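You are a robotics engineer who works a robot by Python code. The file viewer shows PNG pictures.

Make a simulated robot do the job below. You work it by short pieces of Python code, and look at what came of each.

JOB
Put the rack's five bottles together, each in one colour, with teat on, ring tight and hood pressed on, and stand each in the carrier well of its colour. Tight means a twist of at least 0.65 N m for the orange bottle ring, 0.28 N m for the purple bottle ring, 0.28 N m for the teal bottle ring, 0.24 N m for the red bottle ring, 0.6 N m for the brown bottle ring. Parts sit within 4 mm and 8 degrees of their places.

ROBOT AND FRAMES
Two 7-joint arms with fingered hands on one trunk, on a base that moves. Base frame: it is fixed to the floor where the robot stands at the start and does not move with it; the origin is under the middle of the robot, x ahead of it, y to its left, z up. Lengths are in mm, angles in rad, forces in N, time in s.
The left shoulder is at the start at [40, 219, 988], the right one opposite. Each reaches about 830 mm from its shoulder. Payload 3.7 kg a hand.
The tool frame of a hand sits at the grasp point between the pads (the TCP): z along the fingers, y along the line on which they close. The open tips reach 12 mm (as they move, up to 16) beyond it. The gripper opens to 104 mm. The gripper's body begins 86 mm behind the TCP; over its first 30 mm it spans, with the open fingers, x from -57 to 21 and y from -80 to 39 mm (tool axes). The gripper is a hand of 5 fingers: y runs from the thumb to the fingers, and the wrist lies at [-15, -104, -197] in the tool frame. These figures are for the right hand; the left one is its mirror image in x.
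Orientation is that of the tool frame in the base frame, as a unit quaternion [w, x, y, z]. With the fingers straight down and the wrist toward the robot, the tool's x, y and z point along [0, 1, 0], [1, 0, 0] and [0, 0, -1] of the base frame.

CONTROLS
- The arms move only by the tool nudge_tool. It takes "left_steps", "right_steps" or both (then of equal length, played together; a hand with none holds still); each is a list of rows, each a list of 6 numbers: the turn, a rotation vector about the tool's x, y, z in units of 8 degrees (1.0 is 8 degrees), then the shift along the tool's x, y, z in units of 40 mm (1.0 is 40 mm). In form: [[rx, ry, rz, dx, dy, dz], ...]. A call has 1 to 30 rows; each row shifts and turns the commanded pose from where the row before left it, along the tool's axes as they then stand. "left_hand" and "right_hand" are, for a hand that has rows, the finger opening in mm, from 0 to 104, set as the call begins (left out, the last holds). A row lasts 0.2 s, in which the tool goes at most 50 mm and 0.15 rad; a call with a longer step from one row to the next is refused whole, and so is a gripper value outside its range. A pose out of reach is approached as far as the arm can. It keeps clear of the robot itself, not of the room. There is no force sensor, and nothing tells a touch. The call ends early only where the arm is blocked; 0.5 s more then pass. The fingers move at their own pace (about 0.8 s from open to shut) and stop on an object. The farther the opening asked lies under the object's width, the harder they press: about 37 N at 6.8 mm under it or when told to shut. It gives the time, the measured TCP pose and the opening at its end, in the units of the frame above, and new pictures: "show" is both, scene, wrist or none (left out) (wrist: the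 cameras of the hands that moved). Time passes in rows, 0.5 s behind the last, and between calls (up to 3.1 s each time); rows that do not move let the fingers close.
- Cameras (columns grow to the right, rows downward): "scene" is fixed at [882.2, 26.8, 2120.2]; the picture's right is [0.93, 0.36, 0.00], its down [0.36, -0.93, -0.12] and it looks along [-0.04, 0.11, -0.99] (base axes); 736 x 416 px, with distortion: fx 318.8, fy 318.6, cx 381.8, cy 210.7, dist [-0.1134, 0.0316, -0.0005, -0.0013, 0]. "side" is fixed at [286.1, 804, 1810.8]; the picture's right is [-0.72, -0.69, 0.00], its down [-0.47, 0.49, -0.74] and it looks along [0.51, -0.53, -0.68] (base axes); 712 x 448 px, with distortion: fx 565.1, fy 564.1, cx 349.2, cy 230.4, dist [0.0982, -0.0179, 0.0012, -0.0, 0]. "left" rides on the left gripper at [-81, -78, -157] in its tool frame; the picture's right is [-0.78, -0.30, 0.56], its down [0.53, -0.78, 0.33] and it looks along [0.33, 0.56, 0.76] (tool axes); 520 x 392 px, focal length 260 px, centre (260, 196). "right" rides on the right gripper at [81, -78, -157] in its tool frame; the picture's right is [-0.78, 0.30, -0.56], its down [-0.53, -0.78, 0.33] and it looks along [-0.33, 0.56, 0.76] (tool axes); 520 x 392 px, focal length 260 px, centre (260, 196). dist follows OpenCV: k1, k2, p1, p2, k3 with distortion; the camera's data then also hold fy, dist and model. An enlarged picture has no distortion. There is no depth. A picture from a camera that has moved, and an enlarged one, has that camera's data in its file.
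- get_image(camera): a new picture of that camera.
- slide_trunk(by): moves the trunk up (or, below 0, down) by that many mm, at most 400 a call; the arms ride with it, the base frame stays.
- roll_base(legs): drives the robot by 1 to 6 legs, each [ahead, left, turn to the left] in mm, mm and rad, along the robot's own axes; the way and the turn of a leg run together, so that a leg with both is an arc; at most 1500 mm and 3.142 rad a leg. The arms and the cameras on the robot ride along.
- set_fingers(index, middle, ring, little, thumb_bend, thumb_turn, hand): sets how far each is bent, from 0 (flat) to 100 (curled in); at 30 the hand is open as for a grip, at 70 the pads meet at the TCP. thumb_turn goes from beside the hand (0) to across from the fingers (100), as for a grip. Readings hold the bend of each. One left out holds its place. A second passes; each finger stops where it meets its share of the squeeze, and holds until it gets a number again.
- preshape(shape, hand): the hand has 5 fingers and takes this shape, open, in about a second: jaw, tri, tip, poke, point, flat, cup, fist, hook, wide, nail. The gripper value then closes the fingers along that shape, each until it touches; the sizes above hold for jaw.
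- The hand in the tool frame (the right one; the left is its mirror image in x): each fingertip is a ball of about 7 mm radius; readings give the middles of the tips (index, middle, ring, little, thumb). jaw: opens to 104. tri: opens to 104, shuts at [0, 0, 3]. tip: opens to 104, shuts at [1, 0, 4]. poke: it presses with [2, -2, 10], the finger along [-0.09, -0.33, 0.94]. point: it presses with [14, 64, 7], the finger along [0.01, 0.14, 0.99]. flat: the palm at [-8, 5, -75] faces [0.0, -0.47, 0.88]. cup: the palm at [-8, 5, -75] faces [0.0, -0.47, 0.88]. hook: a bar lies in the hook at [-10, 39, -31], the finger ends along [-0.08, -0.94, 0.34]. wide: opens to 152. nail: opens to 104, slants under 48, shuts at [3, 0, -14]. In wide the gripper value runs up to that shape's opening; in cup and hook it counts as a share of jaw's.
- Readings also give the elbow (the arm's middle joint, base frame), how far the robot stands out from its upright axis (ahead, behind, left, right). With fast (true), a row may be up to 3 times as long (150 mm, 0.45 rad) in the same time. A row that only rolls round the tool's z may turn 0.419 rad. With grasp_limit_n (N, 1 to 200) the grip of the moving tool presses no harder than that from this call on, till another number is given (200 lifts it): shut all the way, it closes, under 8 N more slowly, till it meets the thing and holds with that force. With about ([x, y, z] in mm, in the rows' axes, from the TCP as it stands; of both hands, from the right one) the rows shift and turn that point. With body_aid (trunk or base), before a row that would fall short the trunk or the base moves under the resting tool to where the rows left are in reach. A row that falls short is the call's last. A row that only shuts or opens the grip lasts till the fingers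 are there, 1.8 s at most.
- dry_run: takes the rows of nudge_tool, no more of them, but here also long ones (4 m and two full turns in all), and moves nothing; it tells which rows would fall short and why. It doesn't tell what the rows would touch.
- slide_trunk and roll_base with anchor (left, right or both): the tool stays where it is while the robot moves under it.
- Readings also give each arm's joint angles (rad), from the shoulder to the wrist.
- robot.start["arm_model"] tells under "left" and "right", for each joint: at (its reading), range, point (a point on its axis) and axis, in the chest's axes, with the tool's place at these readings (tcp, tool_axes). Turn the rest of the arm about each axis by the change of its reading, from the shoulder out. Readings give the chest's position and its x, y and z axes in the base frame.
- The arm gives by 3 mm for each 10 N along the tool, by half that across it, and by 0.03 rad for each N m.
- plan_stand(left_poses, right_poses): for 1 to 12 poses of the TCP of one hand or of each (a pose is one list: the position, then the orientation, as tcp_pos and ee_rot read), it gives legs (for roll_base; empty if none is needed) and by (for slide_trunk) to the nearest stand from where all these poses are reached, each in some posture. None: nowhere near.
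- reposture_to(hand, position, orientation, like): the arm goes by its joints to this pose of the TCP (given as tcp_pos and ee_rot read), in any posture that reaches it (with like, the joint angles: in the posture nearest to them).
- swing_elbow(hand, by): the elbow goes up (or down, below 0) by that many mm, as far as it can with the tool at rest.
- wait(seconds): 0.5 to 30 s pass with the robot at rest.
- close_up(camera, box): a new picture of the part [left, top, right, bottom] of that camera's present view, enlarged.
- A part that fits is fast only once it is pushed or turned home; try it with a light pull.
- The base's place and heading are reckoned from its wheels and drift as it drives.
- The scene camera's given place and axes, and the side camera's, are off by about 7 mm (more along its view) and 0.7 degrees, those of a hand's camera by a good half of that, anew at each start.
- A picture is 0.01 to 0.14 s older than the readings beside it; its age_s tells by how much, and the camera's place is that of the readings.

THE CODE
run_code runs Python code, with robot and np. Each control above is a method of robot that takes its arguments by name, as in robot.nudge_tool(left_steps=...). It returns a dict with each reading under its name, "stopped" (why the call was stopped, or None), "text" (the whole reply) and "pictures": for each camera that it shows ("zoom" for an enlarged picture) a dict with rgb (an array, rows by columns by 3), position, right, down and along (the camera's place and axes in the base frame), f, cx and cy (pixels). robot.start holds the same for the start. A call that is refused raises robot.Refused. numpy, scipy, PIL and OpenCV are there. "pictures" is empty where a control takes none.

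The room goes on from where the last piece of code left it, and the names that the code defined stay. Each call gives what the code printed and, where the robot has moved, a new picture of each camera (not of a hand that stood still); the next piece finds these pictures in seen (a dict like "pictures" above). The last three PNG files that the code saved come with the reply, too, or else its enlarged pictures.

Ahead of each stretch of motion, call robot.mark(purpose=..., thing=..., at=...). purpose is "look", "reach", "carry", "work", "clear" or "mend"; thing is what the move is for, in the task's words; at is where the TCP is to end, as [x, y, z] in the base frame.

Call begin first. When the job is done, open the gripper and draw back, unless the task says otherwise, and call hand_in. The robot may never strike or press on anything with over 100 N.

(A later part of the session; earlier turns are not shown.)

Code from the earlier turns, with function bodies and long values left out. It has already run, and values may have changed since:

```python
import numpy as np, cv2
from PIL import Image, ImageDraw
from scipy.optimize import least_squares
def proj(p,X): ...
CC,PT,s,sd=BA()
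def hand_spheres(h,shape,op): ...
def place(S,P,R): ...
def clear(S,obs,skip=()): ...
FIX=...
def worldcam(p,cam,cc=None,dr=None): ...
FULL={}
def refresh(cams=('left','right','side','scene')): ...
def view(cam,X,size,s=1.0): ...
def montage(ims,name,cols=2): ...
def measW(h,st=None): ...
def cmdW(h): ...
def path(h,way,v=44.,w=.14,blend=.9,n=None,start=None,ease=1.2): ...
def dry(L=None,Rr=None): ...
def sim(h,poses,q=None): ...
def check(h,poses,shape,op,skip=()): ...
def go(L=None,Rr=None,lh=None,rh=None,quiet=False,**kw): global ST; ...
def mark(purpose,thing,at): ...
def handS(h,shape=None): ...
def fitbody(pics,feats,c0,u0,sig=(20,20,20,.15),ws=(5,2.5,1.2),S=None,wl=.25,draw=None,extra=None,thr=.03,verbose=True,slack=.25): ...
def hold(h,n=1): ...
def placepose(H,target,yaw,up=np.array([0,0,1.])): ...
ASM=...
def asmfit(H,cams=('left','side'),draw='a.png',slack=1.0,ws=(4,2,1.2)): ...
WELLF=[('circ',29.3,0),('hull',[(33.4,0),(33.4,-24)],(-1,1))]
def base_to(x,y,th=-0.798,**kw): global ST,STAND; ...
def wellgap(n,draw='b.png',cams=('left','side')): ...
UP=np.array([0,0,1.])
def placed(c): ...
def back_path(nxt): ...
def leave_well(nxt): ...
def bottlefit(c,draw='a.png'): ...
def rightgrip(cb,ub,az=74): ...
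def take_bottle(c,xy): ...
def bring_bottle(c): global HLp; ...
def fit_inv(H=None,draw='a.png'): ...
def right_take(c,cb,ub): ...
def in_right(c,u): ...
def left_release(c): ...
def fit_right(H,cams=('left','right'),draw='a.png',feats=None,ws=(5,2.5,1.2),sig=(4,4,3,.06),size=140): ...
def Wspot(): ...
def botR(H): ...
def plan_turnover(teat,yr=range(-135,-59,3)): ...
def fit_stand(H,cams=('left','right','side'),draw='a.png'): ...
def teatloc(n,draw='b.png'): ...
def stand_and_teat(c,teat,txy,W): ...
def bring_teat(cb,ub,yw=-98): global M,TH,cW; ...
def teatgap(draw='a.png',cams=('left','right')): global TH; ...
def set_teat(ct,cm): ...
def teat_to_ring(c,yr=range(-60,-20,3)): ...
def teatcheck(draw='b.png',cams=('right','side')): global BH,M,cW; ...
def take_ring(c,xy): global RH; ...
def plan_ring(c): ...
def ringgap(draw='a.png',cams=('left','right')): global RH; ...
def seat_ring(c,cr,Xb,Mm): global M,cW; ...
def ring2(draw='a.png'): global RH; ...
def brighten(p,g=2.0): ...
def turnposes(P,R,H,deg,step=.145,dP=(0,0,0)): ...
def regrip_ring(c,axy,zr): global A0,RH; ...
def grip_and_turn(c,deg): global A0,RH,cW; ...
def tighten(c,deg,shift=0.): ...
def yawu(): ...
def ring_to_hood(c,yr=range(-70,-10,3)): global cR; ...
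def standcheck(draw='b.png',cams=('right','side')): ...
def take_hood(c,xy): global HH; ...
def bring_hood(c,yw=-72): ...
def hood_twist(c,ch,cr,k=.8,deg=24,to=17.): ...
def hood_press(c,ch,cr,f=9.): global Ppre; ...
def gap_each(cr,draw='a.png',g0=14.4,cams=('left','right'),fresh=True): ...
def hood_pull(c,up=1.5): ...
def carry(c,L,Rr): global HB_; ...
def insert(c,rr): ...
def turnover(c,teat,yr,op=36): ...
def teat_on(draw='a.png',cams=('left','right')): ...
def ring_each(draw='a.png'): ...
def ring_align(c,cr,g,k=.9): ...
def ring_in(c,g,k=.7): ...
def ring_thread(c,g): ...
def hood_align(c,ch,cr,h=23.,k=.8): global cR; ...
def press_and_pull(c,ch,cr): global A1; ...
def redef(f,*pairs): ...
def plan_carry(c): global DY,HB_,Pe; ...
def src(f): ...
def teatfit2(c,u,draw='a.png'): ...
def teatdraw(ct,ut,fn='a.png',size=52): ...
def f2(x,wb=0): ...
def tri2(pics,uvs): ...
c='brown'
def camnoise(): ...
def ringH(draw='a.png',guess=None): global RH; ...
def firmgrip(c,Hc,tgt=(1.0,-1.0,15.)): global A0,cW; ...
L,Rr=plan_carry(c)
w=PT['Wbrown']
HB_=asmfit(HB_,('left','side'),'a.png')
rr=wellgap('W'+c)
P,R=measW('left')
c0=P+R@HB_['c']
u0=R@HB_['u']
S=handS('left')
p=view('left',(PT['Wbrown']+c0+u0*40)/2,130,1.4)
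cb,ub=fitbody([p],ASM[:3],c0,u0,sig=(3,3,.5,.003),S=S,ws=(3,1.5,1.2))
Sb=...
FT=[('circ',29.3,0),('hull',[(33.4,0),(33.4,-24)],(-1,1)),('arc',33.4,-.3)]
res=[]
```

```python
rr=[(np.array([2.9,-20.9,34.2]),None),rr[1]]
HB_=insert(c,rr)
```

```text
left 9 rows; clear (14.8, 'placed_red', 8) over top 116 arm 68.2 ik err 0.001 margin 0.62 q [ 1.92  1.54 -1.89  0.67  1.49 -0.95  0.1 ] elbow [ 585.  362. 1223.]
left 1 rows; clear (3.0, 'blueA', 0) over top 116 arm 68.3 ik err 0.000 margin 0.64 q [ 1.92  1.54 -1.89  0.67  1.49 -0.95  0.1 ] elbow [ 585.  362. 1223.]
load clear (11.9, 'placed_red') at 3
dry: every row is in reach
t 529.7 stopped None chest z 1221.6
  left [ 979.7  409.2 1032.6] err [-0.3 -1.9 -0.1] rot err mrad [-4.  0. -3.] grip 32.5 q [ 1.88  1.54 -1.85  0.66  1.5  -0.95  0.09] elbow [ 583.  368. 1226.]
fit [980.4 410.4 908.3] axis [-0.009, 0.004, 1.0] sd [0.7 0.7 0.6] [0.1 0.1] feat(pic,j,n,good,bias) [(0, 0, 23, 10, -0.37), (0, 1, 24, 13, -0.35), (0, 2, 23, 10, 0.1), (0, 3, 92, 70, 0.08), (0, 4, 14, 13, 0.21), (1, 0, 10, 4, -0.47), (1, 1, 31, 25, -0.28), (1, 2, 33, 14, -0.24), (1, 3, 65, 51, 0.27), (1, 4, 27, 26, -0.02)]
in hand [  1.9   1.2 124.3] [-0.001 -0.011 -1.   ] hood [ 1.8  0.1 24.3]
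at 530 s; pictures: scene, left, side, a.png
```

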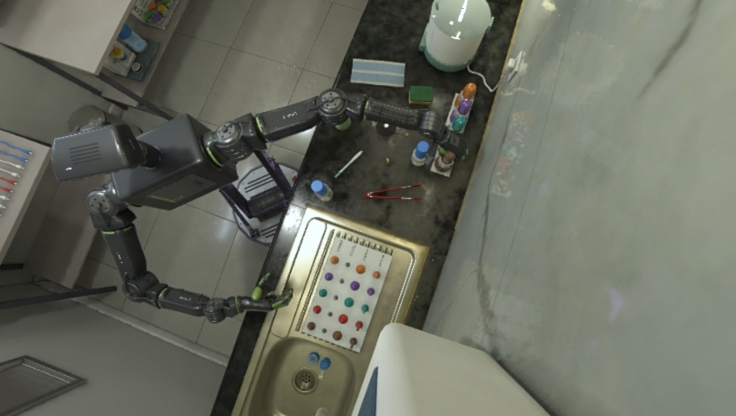

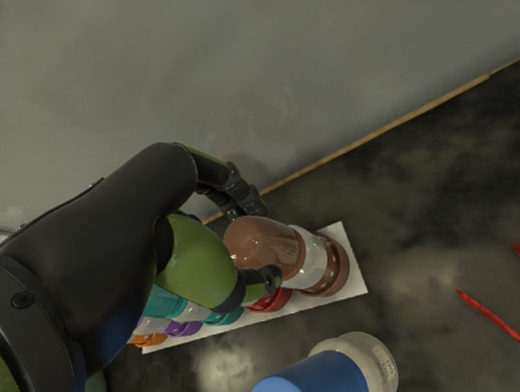

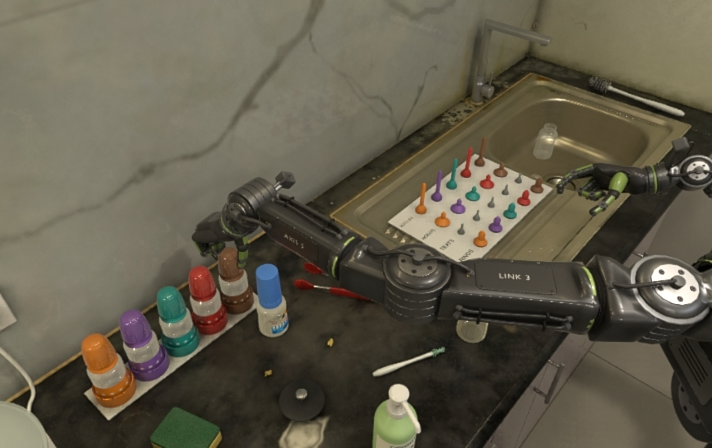

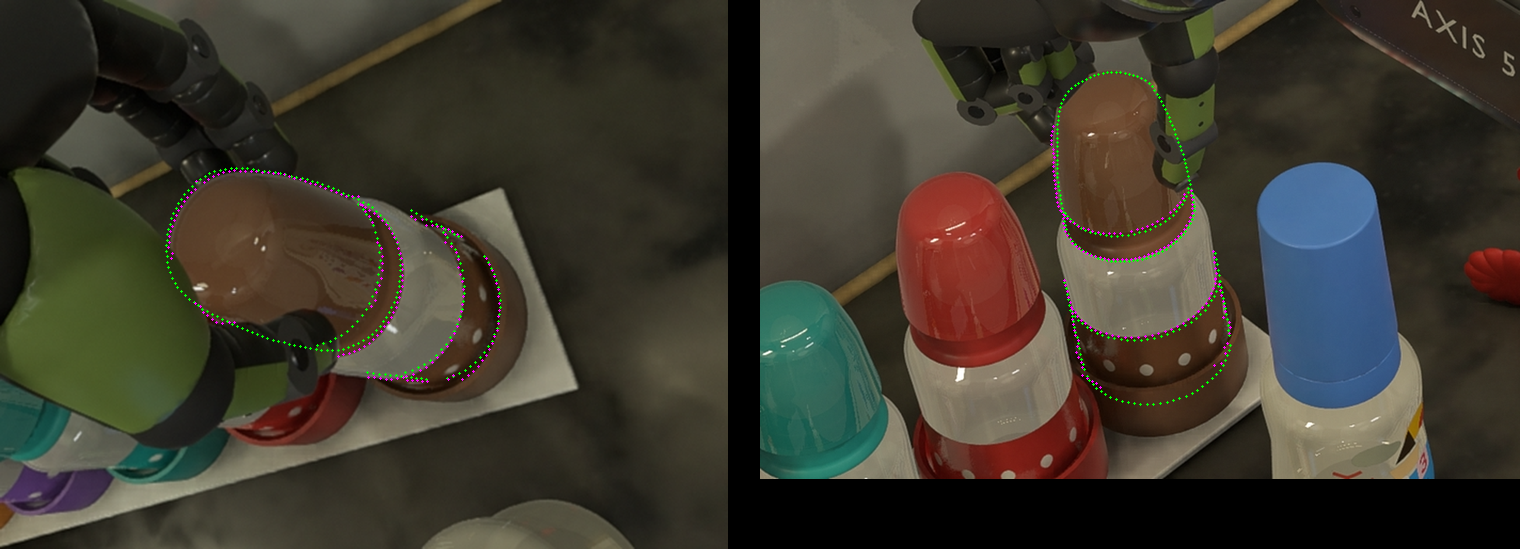

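```python
placed(c)
P,R=cmdW('left')
L1=[(P-[0,0,.8],R)]*2+path('left',[(P+[0,0,50],R,18)])
Pf=P+[-150,-40,135]
L=[(P-[0,0,.8],R)]*3+path('left',[(P+[0,0,52],R,16),(P+[-25,-6,98],R,30),(Pf,R)],v=32,blend=1.4)
S=hand_spheres('left','tri',58); F2={k:v for k,v in FIX.items() if k!='placed_brown'}
print([clear(place(S,*q),F2)[:2] for q in L]); print([clear(place(S,*q),{'b':FIX['placed_brown']})[0] for q in L]); check('left',L,'tri',58,skip=['placed_brown']); assert dry(L)
assert min(clear(place(S,*q),F2)[0] for q in L)>5
mark('clear','brown bottle',Pf); go(L,lh=58)
```

```text
[(8.1, 'blueA'), (8.1, 'blueA'), (8.1, 'blueA'), (8.8, 'blueA'), (11.0, 'blueA'), (19.6, 'blueA'), (25.9, 'blueA'), (37.3, 'blueA'), (55.2, 'blueA'), (66.1, 'blueA'), (74.6, 'blueA'), (82.4, 'blueA'), (90.3, 'blueA'), (93.2, 'blueA')]
[5.7, 5.7, 5.7, 6.4, 8.7, 11.7, 22.9, 42.0, 63.4, 74.4, 88.5, 109.1, 131.7, 140.5]
left 14 rows; clear (5.7, 'placed_brown', 0) over top 115 arm 2.8 ik err 0.000 margin 0.28 q [ 2.26  1.9  -1.46  1.57  0.99 -1.73  0.37] elbow [ 512.  420. 1170.]
dry: every row is in reach
t 533.7 stopped None chest z 1219.2
  left [ 829.6  368.4 1166.5] err [-0.3 -2.6 -1.2] rot err mrad [-3. -1. -0.] grip 58.5 q [ 2.25  1.89 -1.45  1.57  0.99 -1.73  0.37] elbow [ 510.  426. 1170.]
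at 534 s; pictures: scene, left, side
```

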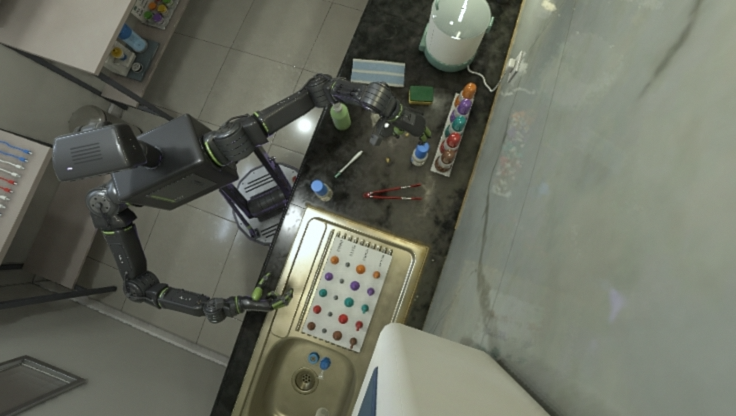

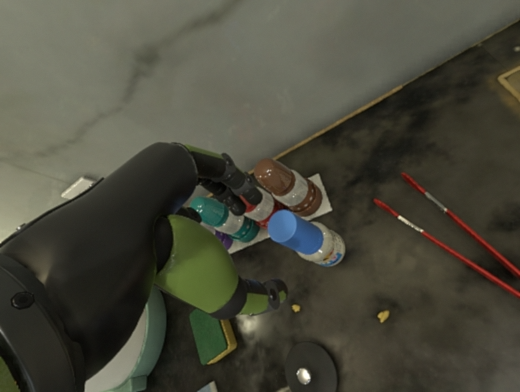

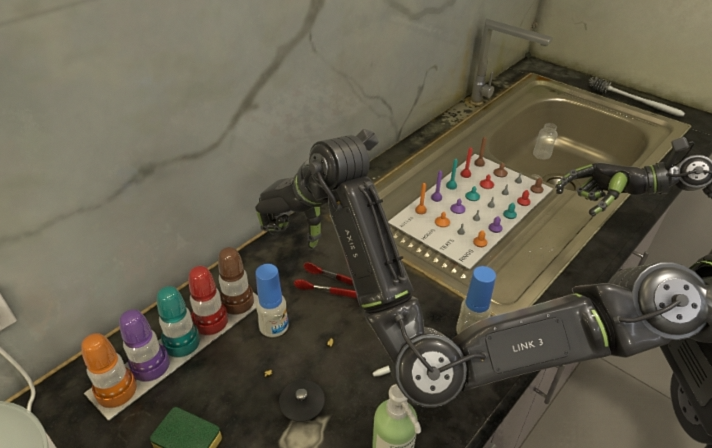

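```python
refresh(['side','scene','right','left'])
st=robot.start['pictures']; print(st.keys())
def crop(im,box,k): 
    a=Image.fromarray(im).crop(box); return a.resize((a.width*k,a.height*k),Image.BICUBIC)
now_side=FULL['side']['rgb']; now_scene=FULL['scene']['rgb']
montage([crop(st['side']['rgb'],(350,340,470,448),4),crop(now_side,(350,340,470,448),4),crop(st['scene']['rgb'],(300,60,390,150),5),crop(now_scene,(300,60,390,150),5)],'a.png',2)
z=robot.close_up(camera='side',box=[340,320,500,448]); Image.fromarray(z['pictures']['zoom']['rgb']).save('b.png')
Pr_=worldcam(FULL['right'],'right'); print(proj(Pr_,np.array([540,433,1095.])))
```

```text
dict_keys(['scene', 'right', 'left', 'side'])
[[-155.762  360.518]]
at 534 s; pictures: a.png, b.png
```

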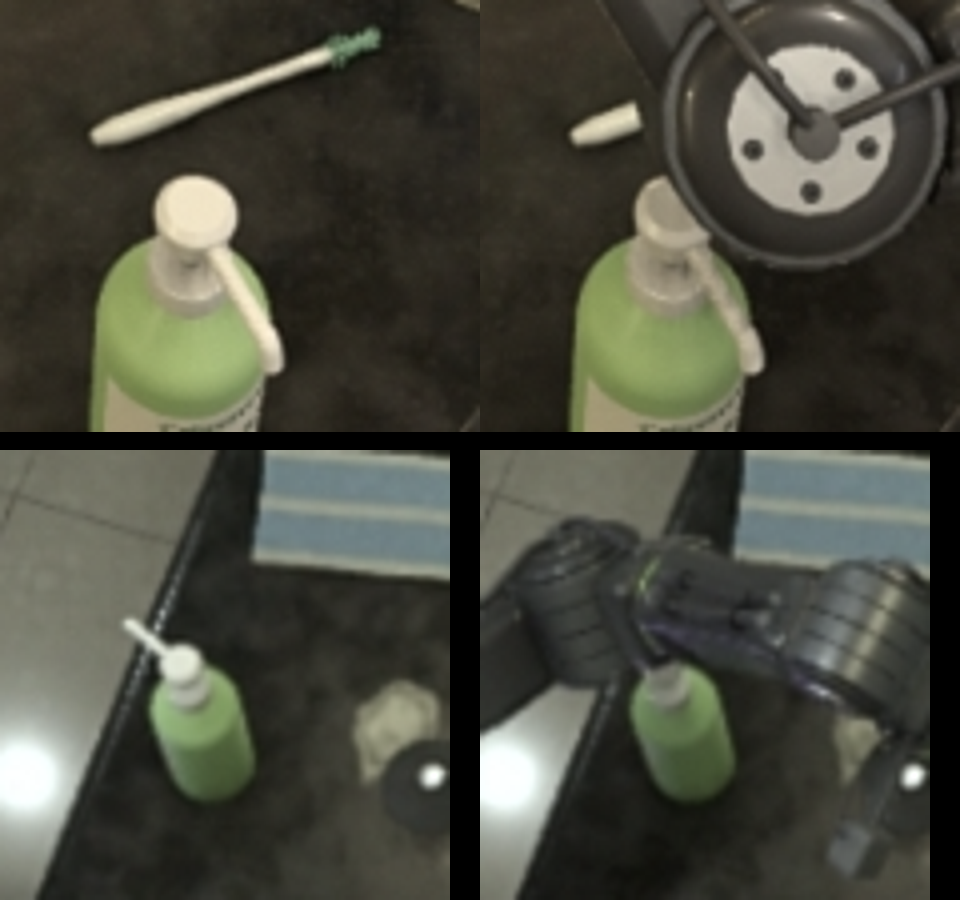

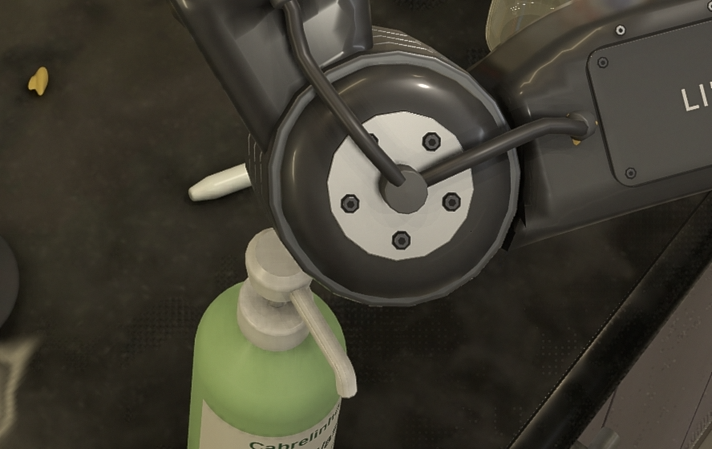

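```python
pts=sim('left',hold('left',1))[0][2]; e=pts[3]; ax=np.cross(pts[3]-pts[1],pts[5]-pts[3]); ax/=np.linalg.norm(ax)
Ps=worldcam(FULL['side'],'side'); Pc=worldcam(st['scene'] if False else FULL['scene'],'scene')
head=tri2([Ps,Pc],[np.array([399,393.]),np.array([336,102.5])]) if False else None
r_=least_squares(lambda X:np.r_[proj(Ps,X)[0]-[399,393],proj(Pc,X)[0]-[336,102.5]],[546,433,1090.]); print('pump top',r_.x.round(),r_.fun.round(1))
d=r_.x-e; a=d@ax; rad=np.linalg.norm(d-a*ax); print('elbow',e.round(),'axis',ax.round(2),'along',a.round(),'radial',rad.round(),'gap to a 42 x +-55 drum',np.hypot(max(0,rad-42),max(0,abs(a)-55)).round())
z=robot.close_up(camera='side',box=[60,230,300,430]); Image.fromarray(z['pictures']['zoom']['rgb']).save('a.png')
for cc in ('orange','purple','teal','red','brown'):
    w=PT['W'+cc]; c0=np.r_[w[:2],908.]; p=view('side',c0+[0,0,75],190,1.4)
    c1,u1=fitbody([p],[ASM[1]]+ASM[3:],c0,UP,sig=(3,3,1.5,.03),ws=(3,1.5,1.2),verbose=False); print(cc,(c1-c0).round(1),'tilt deg %.1f'%np.degrees(np.arccos(u1[2])))
montage([crop(st['side']['rgb'],(0,0,712,448),1),crop(now_side,(0,0,712,448),1),crop(st['scene']['rgb'],(240,0,560,416),2),crop(now_scene,(240,0,560,416),2)],'b.png',2)
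```

```text
pump top [ 545.  433. 1082.] [-0. -0. -0.  0.]
elbow [ 513.  420. 1169.] axis [ 0.53 -0.48 -0.7 ] along 71.0 radial 60.0 gap to a 42 x +-55 drum 24.0
orange [0.7 0.1 1.7] tilt deg 1.1
purple [0.9 1.6 2.4] tilt deg 1.5
teal [ 0.9 -1.1  1.9] tilt deg 1.4
red [ 1.2 -0.9  0.7] tilt deg 1.3
brown [ 0.6 -0.   1. ] tilt deg 1.4
at 534 s; pictures: a.png, b.png
```

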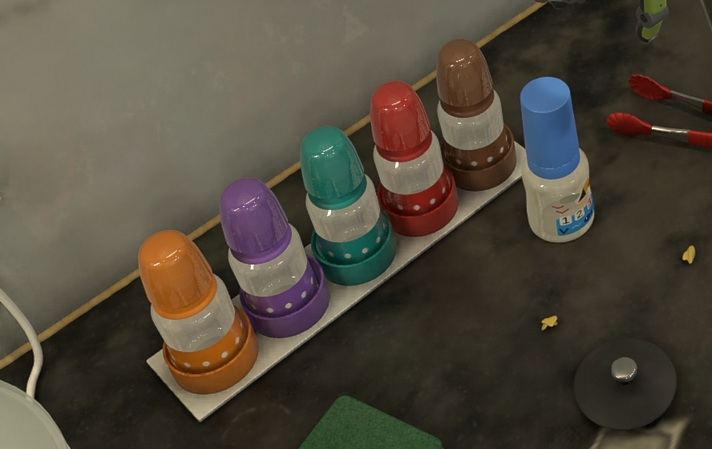

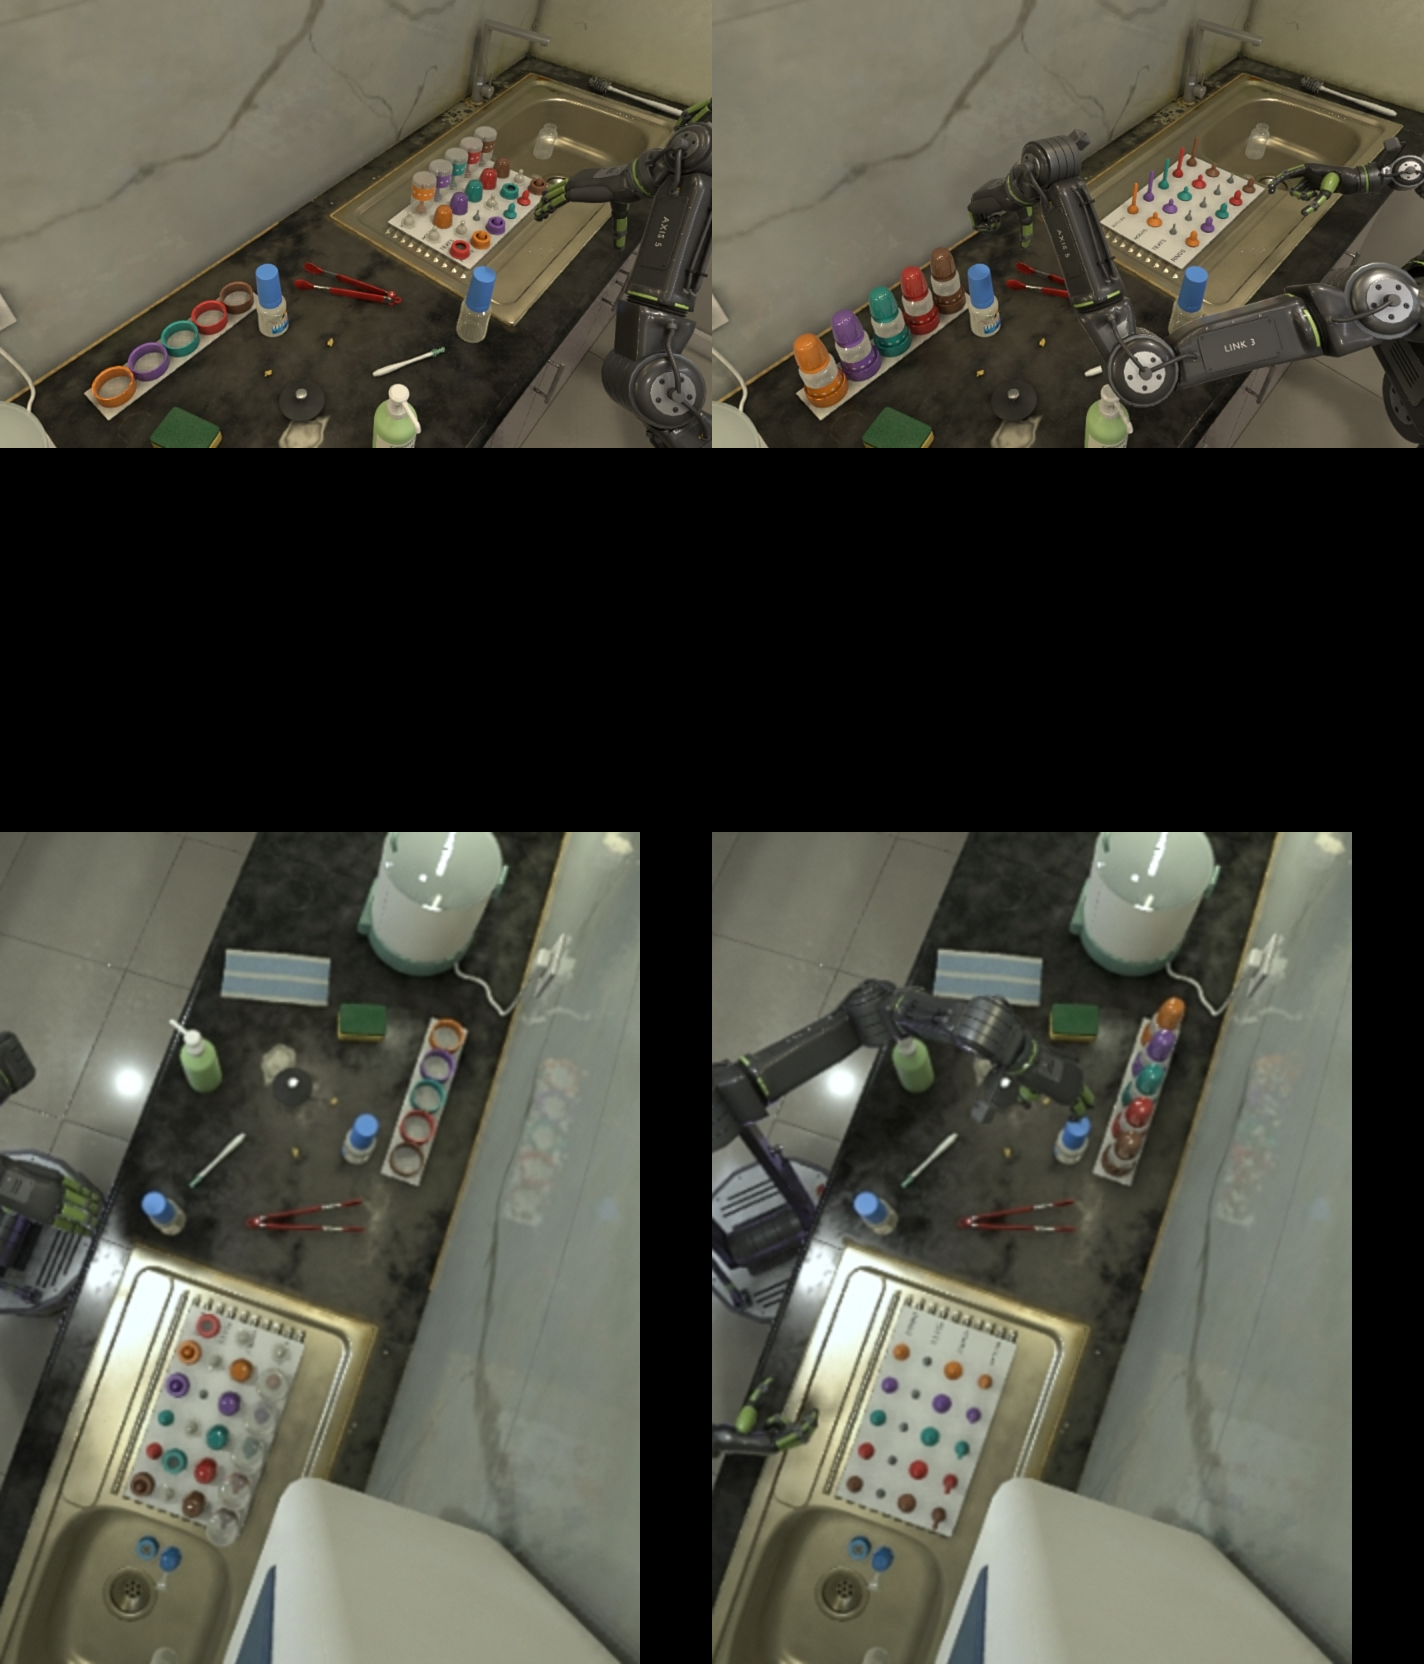

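Request:
hand_in()

```text
Handed in.
```

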